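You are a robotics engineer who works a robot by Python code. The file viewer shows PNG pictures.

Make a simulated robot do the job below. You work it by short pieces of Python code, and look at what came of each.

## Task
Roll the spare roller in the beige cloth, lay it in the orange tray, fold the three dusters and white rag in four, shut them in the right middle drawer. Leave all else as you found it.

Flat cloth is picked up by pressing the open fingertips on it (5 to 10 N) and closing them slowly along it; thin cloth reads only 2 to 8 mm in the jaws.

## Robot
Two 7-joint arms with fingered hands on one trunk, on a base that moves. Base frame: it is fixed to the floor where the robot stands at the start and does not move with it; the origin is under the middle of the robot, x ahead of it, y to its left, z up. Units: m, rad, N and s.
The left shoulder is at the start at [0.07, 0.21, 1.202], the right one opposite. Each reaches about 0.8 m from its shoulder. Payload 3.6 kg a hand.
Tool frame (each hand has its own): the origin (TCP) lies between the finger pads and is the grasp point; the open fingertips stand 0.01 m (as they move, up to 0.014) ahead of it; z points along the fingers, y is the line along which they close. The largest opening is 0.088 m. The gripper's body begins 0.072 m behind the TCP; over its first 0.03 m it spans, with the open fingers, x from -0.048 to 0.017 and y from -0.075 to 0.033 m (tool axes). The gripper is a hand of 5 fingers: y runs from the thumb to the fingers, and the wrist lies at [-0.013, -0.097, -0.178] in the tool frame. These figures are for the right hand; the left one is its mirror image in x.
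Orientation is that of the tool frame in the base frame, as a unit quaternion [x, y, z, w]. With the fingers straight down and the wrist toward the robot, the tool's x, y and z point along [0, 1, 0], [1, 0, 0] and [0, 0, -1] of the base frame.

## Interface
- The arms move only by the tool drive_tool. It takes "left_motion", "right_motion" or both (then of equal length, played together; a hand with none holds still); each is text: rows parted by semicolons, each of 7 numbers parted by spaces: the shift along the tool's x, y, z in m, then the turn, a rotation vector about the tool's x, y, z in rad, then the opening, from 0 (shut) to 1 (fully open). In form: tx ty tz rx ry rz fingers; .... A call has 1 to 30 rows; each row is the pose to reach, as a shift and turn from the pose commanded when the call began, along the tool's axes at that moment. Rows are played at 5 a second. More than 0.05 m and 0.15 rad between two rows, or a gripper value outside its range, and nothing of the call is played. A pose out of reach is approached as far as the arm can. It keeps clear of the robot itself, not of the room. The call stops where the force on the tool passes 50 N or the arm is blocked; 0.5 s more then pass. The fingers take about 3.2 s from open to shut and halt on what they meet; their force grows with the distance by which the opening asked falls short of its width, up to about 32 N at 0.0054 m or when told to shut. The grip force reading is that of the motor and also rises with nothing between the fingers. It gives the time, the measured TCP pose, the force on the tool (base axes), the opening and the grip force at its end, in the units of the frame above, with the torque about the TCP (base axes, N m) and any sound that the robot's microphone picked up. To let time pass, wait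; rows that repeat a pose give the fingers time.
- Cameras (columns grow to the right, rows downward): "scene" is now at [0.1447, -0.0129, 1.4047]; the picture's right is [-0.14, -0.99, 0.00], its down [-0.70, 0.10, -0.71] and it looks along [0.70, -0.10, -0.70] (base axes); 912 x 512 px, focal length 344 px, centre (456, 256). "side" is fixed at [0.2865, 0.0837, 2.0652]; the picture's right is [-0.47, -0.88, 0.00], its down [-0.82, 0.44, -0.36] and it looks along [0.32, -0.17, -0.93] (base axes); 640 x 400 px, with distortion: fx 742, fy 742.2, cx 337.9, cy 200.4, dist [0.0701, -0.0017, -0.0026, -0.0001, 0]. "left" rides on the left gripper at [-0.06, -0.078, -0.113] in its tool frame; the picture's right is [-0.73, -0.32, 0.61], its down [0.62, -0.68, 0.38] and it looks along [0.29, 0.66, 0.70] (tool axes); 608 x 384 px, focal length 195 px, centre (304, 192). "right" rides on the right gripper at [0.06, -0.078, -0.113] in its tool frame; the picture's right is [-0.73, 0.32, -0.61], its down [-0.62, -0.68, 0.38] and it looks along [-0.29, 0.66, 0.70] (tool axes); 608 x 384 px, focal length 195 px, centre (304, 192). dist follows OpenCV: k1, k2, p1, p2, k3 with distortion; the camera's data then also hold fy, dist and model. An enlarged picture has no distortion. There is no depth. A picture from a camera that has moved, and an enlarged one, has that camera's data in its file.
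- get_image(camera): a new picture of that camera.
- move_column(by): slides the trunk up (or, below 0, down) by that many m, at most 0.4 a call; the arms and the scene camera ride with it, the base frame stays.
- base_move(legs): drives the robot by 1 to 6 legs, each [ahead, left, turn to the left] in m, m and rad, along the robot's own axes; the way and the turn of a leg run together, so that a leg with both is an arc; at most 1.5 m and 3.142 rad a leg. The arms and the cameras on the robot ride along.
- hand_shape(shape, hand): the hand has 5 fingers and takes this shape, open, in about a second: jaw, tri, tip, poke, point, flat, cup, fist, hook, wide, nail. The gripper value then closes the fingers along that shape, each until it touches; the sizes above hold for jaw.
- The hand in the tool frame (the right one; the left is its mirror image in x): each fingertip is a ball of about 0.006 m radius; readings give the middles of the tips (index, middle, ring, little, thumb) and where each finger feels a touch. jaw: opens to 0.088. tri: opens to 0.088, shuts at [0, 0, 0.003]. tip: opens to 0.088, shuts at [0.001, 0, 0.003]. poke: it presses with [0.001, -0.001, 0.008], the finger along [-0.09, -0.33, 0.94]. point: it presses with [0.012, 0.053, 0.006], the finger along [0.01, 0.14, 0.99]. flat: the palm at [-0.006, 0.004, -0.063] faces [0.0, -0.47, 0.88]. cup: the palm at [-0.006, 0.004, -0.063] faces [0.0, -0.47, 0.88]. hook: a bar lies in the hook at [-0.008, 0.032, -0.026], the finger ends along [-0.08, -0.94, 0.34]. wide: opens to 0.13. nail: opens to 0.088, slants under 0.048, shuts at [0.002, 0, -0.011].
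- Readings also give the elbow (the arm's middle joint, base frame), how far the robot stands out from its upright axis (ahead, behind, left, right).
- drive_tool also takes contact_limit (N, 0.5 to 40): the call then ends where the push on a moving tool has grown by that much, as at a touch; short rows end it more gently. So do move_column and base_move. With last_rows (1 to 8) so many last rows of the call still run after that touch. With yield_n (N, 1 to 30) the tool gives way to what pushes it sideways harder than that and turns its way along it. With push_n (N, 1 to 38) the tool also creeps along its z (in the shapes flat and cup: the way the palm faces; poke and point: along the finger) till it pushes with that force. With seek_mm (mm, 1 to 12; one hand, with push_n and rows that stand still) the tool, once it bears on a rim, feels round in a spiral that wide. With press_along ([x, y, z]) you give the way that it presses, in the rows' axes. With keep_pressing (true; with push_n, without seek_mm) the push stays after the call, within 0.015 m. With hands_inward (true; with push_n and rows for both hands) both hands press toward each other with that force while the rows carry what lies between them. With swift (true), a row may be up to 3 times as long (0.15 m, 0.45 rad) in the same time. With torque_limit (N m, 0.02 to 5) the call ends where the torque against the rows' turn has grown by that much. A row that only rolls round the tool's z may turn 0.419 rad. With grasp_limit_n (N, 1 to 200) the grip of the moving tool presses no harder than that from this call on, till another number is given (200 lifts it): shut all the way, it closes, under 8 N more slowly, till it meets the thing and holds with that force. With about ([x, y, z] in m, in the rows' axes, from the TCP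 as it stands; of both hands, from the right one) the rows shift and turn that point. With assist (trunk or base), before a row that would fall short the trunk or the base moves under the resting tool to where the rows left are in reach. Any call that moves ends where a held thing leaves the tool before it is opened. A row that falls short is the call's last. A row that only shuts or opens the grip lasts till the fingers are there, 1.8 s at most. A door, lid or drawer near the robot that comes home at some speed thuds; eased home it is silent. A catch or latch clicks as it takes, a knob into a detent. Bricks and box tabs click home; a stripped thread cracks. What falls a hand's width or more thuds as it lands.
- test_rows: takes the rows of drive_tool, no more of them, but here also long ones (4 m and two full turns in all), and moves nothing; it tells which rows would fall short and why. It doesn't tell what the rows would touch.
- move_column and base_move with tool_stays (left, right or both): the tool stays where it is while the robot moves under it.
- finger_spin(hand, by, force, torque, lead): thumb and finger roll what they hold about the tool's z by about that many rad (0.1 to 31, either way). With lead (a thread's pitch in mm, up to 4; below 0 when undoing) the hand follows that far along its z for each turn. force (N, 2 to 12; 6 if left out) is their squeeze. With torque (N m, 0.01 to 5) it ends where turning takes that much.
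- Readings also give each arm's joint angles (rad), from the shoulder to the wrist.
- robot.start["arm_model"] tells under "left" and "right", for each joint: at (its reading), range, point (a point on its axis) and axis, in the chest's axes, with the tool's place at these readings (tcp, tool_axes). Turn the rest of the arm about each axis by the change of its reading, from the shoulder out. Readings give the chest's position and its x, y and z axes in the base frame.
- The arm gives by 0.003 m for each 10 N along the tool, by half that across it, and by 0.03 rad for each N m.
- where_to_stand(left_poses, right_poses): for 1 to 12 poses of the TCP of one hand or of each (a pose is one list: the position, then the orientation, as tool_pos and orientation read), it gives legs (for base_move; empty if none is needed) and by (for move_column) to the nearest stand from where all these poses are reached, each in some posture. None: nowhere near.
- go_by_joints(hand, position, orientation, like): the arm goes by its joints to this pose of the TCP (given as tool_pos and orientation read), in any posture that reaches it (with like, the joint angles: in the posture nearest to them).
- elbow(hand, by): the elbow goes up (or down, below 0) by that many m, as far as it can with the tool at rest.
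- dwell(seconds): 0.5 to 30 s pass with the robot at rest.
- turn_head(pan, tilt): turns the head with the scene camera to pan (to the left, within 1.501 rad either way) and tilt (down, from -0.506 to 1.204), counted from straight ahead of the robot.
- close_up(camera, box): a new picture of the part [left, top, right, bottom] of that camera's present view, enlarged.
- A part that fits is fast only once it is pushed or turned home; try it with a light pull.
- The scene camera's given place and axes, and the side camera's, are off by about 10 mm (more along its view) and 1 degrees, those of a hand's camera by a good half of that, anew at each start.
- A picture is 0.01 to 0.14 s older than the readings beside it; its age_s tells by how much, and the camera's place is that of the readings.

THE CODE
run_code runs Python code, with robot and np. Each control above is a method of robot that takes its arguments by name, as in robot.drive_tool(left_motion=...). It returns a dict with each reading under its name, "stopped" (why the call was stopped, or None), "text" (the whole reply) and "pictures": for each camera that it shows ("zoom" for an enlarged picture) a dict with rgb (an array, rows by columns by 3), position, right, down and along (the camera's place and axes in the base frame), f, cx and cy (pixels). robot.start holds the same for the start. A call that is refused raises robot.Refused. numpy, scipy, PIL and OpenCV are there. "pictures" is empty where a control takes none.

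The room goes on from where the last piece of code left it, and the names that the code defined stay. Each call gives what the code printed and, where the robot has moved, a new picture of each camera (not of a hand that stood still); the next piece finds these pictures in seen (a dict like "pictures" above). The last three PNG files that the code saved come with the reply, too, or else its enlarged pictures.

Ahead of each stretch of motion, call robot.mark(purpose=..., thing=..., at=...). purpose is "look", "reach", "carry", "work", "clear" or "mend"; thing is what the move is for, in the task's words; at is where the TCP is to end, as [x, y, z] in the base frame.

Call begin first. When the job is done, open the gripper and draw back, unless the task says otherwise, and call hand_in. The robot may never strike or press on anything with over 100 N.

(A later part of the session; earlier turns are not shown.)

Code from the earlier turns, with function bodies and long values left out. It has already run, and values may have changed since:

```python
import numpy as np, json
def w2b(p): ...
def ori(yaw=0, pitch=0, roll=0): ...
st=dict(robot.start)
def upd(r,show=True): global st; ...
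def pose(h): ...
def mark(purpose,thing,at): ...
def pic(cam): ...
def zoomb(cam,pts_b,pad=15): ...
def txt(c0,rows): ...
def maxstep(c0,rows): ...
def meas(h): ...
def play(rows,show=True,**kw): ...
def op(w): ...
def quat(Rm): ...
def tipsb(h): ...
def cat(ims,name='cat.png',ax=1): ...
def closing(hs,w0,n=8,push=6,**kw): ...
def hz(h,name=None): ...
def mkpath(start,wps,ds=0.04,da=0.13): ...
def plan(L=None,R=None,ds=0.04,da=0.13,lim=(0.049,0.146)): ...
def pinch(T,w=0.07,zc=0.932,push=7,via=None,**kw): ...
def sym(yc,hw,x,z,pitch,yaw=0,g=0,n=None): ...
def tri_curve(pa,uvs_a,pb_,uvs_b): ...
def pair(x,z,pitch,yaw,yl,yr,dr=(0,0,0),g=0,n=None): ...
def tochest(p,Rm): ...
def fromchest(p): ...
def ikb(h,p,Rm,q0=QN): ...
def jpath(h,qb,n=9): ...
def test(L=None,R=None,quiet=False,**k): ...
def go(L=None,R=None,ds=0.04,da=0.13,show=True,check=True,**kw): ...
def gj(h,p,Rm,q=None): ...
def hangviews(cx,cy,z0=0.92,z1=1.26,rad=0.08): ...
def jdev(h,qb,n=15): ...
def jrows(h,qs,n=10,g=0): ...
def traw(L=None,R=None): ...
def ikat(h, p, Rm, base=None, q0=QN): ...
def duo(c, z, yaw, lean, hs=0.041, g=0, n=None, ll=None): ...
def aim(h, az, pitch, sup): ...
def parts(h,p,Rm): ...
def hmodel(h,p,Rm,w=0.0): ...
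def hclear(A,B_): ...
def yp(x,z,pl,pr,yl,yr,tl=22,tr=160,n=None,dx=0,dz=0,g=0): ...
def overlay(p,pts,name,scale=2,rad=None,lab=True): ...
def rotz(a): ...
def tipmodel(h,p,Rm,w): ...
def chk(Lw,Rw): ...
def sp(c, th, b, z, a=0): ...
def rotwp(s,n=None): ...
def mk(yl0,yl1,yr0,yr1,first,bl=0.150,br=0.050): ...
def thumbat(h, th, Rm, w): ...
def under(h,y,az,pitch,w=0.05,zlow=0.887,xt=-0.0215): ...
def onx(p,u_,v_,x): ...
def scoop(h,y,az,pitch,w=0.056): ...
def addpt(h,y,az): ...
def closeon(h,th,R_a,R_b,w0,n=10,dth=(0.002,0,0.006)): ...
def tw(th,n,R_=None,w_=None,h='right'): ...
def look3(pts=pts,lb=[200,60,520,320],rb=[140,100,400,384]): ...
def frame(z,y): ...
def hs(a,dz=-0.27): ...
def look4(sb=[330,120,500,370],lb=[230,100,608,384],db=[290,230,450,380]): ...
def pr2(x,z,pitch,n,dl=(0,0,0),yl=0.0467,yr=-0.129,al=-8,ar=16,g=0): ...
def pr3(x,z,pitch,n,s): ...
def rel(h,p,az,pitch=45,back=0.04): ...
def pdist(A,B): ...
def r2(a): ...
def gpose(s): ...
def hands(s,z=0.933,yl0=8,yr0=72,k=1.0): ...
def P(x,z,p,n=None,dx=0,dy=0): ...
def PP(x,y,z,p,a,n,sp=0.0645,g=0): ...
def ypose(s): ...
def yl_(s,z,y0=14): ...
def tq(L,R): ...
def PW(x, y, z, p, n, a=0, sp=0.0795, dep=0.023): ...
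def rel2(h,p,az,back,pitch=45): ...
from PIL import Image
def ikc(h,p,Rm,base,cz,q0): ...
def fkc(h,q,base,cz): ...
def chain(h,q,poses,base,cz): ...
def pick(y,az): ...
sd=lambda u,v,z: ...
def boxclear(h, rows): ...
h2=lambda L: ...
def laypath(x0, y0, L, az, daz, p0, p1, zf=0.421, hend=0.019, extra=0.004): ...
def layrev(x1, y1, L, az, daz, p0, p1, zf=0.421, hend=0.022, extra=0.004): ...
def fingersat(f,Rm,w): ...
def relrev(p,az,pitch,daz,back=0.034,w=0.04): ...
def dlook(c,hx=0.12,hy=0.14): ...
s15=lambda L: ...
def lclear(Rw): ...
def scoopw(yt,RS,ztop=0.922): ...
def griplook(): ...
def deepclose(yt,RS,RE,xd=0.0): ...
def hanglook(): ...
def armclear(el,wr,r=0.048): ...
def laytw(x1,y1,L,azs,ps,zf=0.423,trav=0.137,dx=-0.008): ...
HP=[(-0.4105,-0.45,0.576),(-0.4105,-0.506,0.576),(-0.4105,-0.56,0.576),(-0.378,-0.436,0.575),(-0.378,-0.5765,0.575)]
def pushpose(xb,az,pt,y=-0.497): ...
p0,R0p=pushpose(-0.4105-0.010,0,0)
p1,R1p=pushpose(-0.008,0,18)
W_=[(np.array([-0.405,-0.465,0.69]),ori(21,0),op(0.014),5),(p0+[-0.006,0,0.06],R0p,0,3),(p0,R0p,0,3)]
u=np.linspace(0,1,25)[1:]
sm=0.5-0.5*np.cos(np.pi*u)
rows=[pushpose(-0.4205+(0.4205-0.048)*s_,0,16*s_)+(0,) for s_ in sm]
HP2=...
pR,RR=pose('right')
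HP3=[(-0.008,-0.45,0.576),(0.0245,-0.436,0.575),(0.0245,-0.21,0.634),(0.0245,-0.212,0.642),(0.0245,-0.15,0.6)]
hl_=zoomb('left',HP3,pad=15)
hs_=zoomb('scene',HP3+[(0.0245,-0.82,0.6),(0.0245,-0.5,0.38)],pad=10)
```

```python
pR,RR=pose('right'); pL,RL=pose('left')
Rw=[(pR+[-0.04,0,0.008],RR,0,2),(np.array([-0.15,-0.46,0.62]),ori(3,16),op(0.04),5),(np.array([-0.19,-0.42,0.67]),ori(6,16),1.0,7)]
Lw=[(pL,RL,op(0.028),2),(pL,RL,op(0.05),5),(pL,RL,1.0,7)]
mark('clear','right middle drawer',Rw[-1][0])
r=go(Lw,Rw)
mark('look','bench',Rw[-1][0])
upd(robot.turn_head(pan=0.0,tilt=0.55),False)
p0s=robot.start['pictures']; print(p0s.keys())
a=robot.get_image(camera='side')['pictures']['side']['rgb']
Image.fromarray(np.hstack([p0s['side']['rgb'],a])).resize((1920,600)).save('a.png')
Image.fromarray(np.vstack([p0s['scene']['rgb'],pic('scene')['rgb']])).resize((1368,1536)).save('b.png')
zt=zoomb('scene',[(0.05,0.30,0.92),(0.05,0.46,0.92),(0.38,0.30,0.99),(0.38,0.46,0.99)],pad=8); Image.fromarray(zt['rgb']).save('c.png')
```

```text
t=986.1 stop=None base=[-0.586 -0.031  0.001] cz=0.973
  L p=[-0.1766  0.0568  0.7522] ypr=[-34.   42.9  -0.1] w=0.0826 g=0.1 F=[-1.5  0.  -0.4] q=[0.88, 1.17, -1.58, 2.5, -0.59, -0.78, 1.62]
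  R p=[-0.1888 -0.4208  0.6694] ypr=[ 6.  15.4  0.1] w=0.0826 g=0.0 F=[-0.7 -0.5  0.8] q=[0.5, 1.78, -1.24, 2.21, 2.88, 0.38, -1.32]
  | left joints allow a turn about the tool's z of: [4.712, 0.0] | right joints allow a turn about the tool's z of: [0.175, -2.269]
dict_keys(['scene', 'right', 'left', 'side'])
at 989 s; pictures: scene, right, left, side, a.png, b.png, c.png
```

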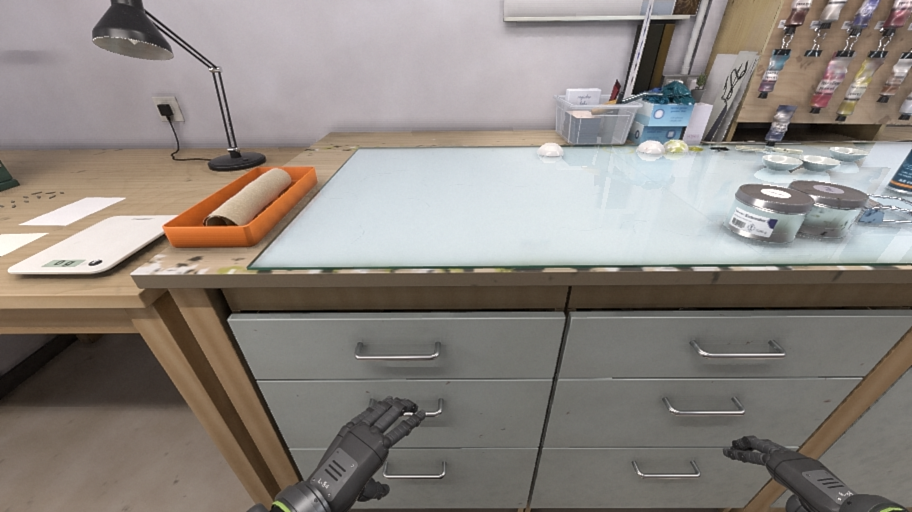

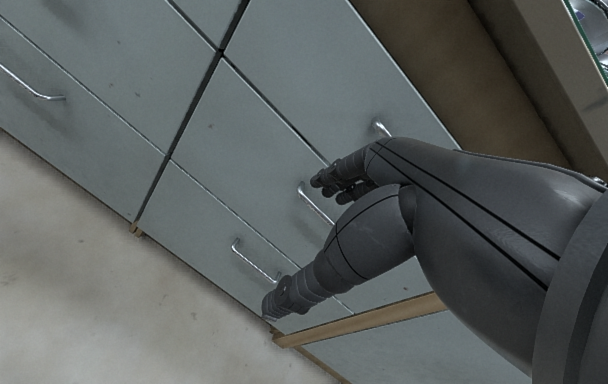

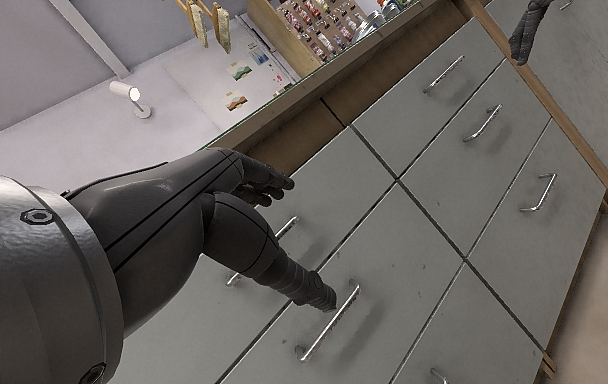

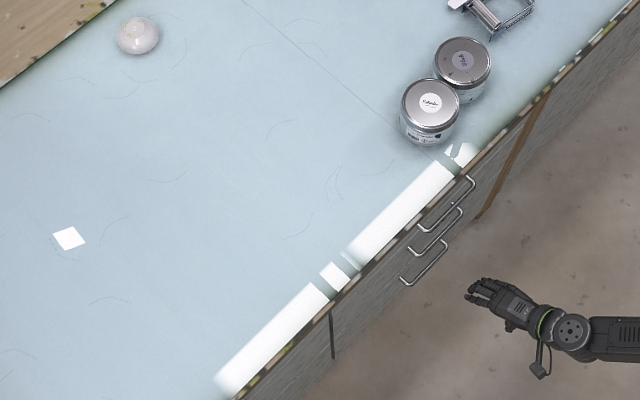

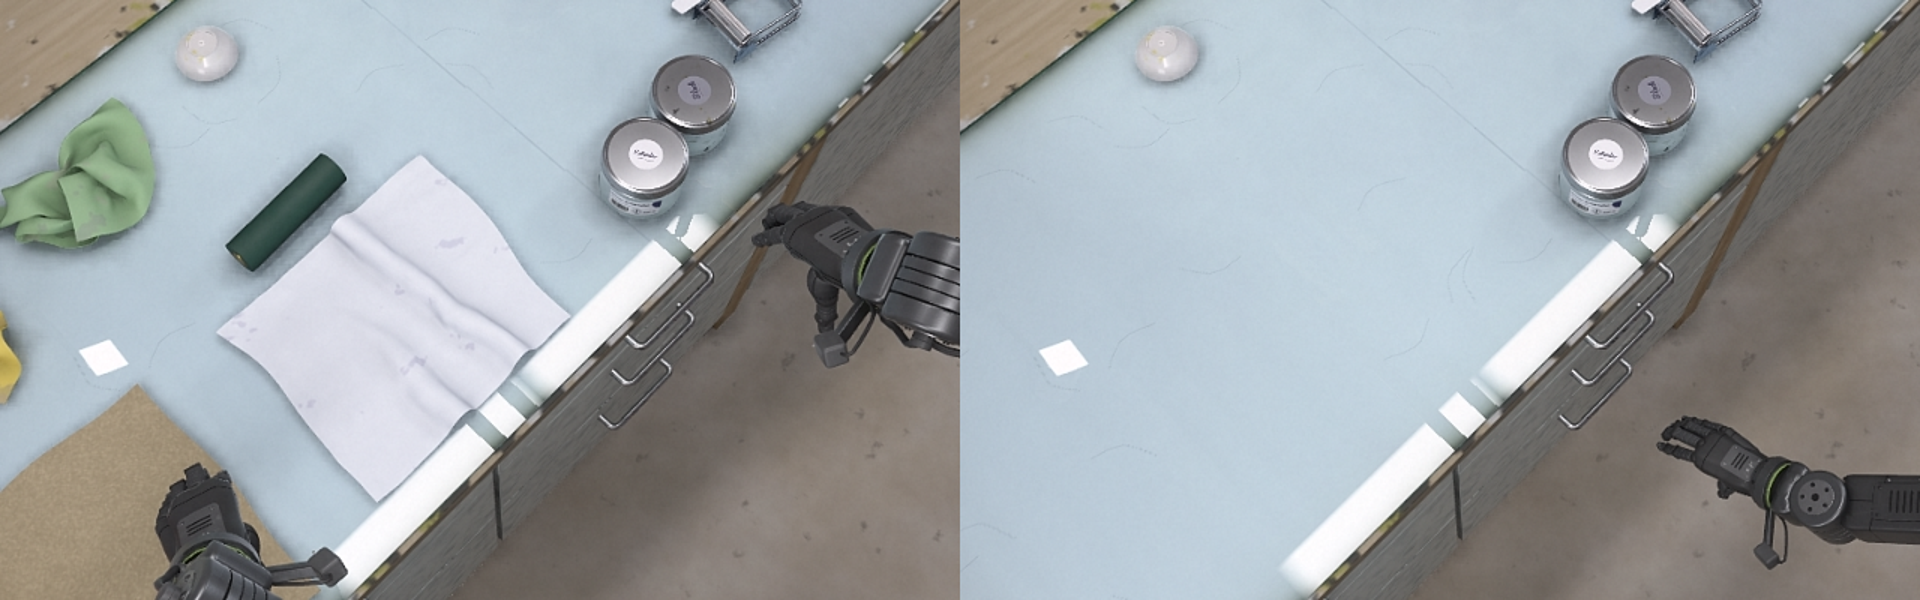

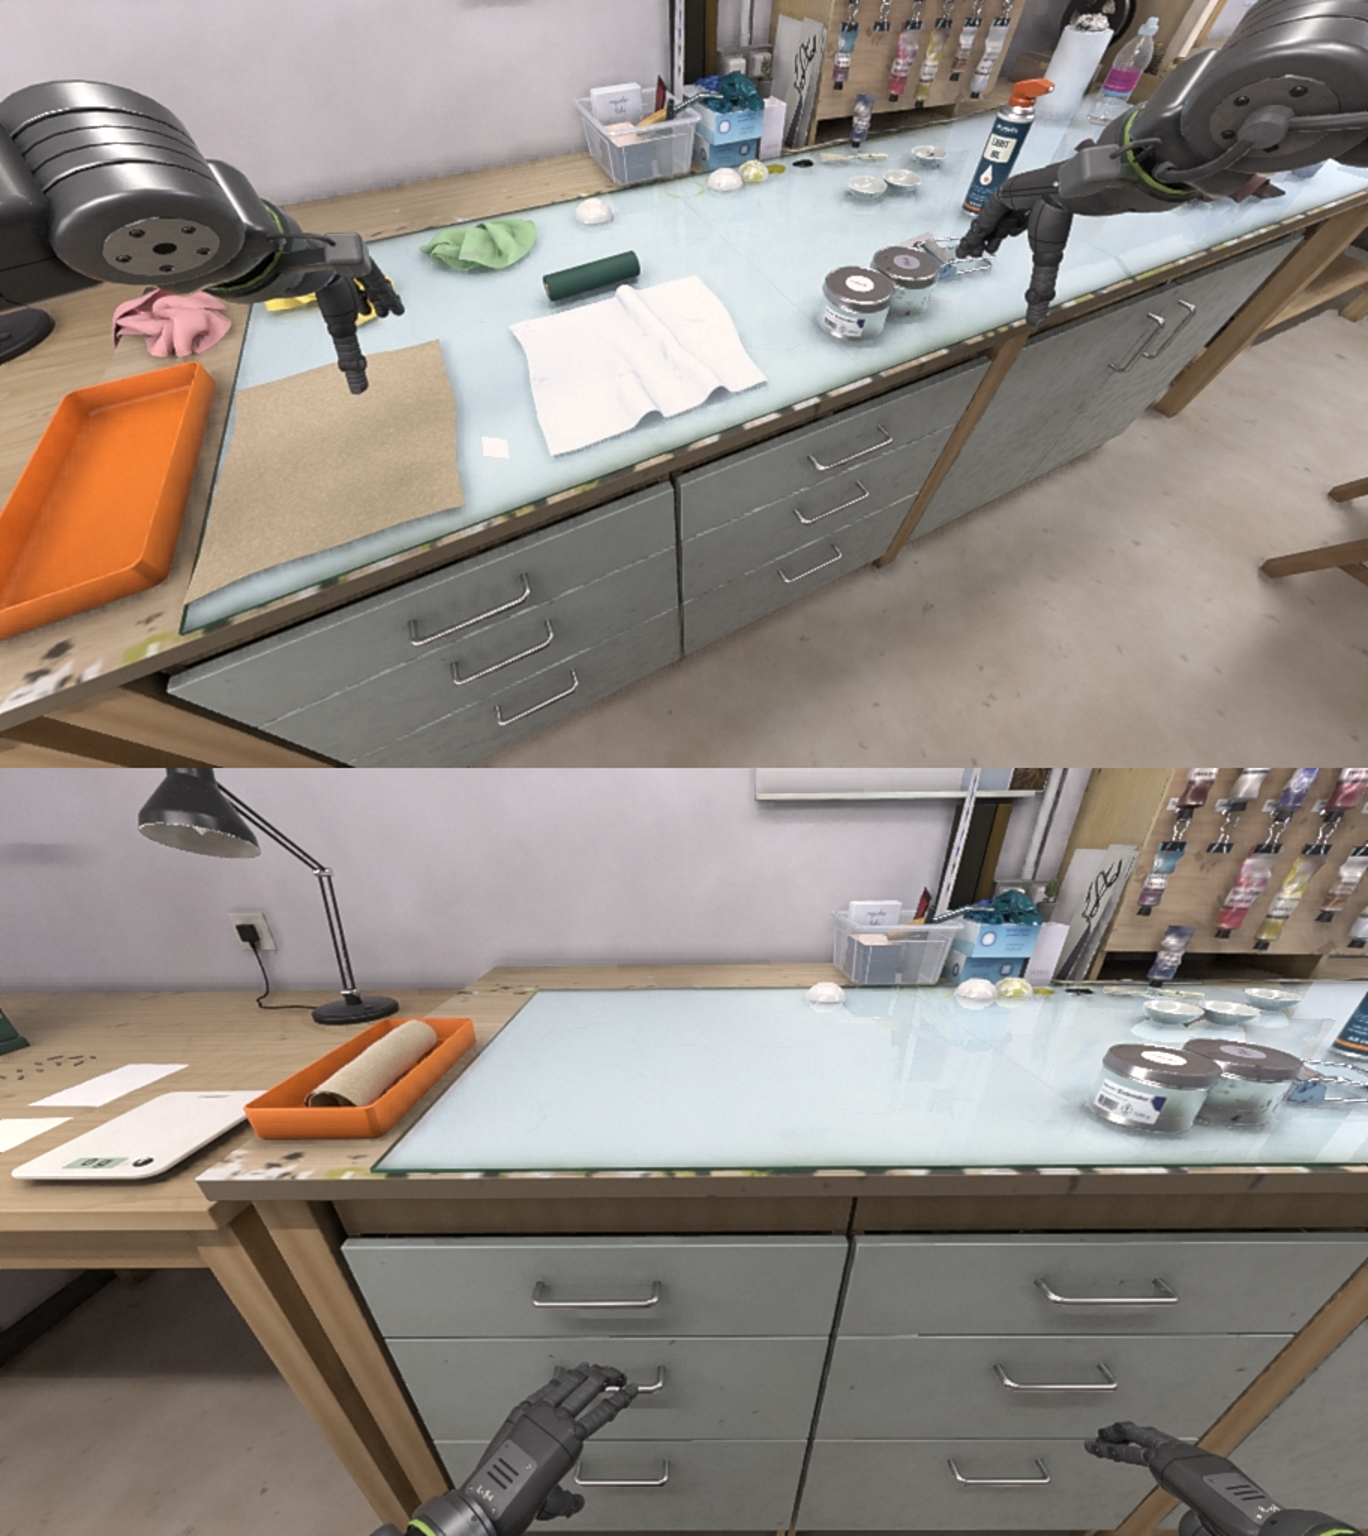

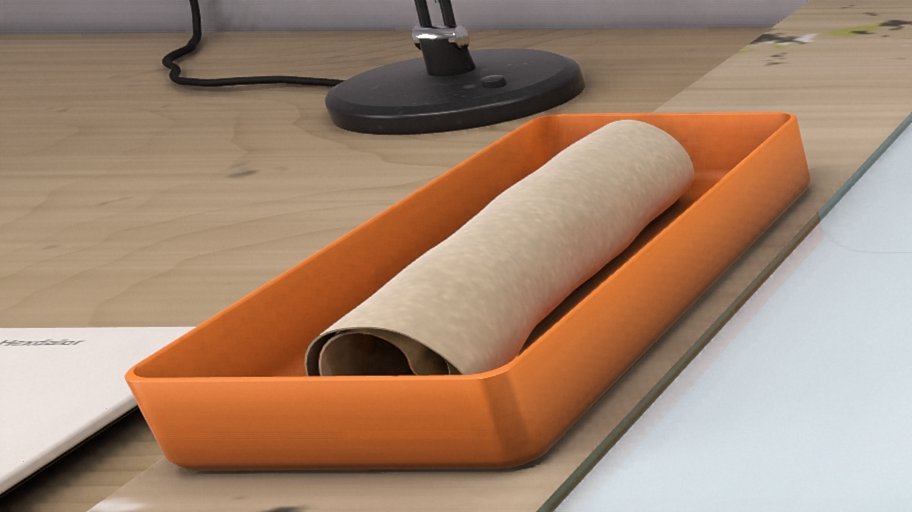

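Request:
hand_in()

```text
Handed in.
```

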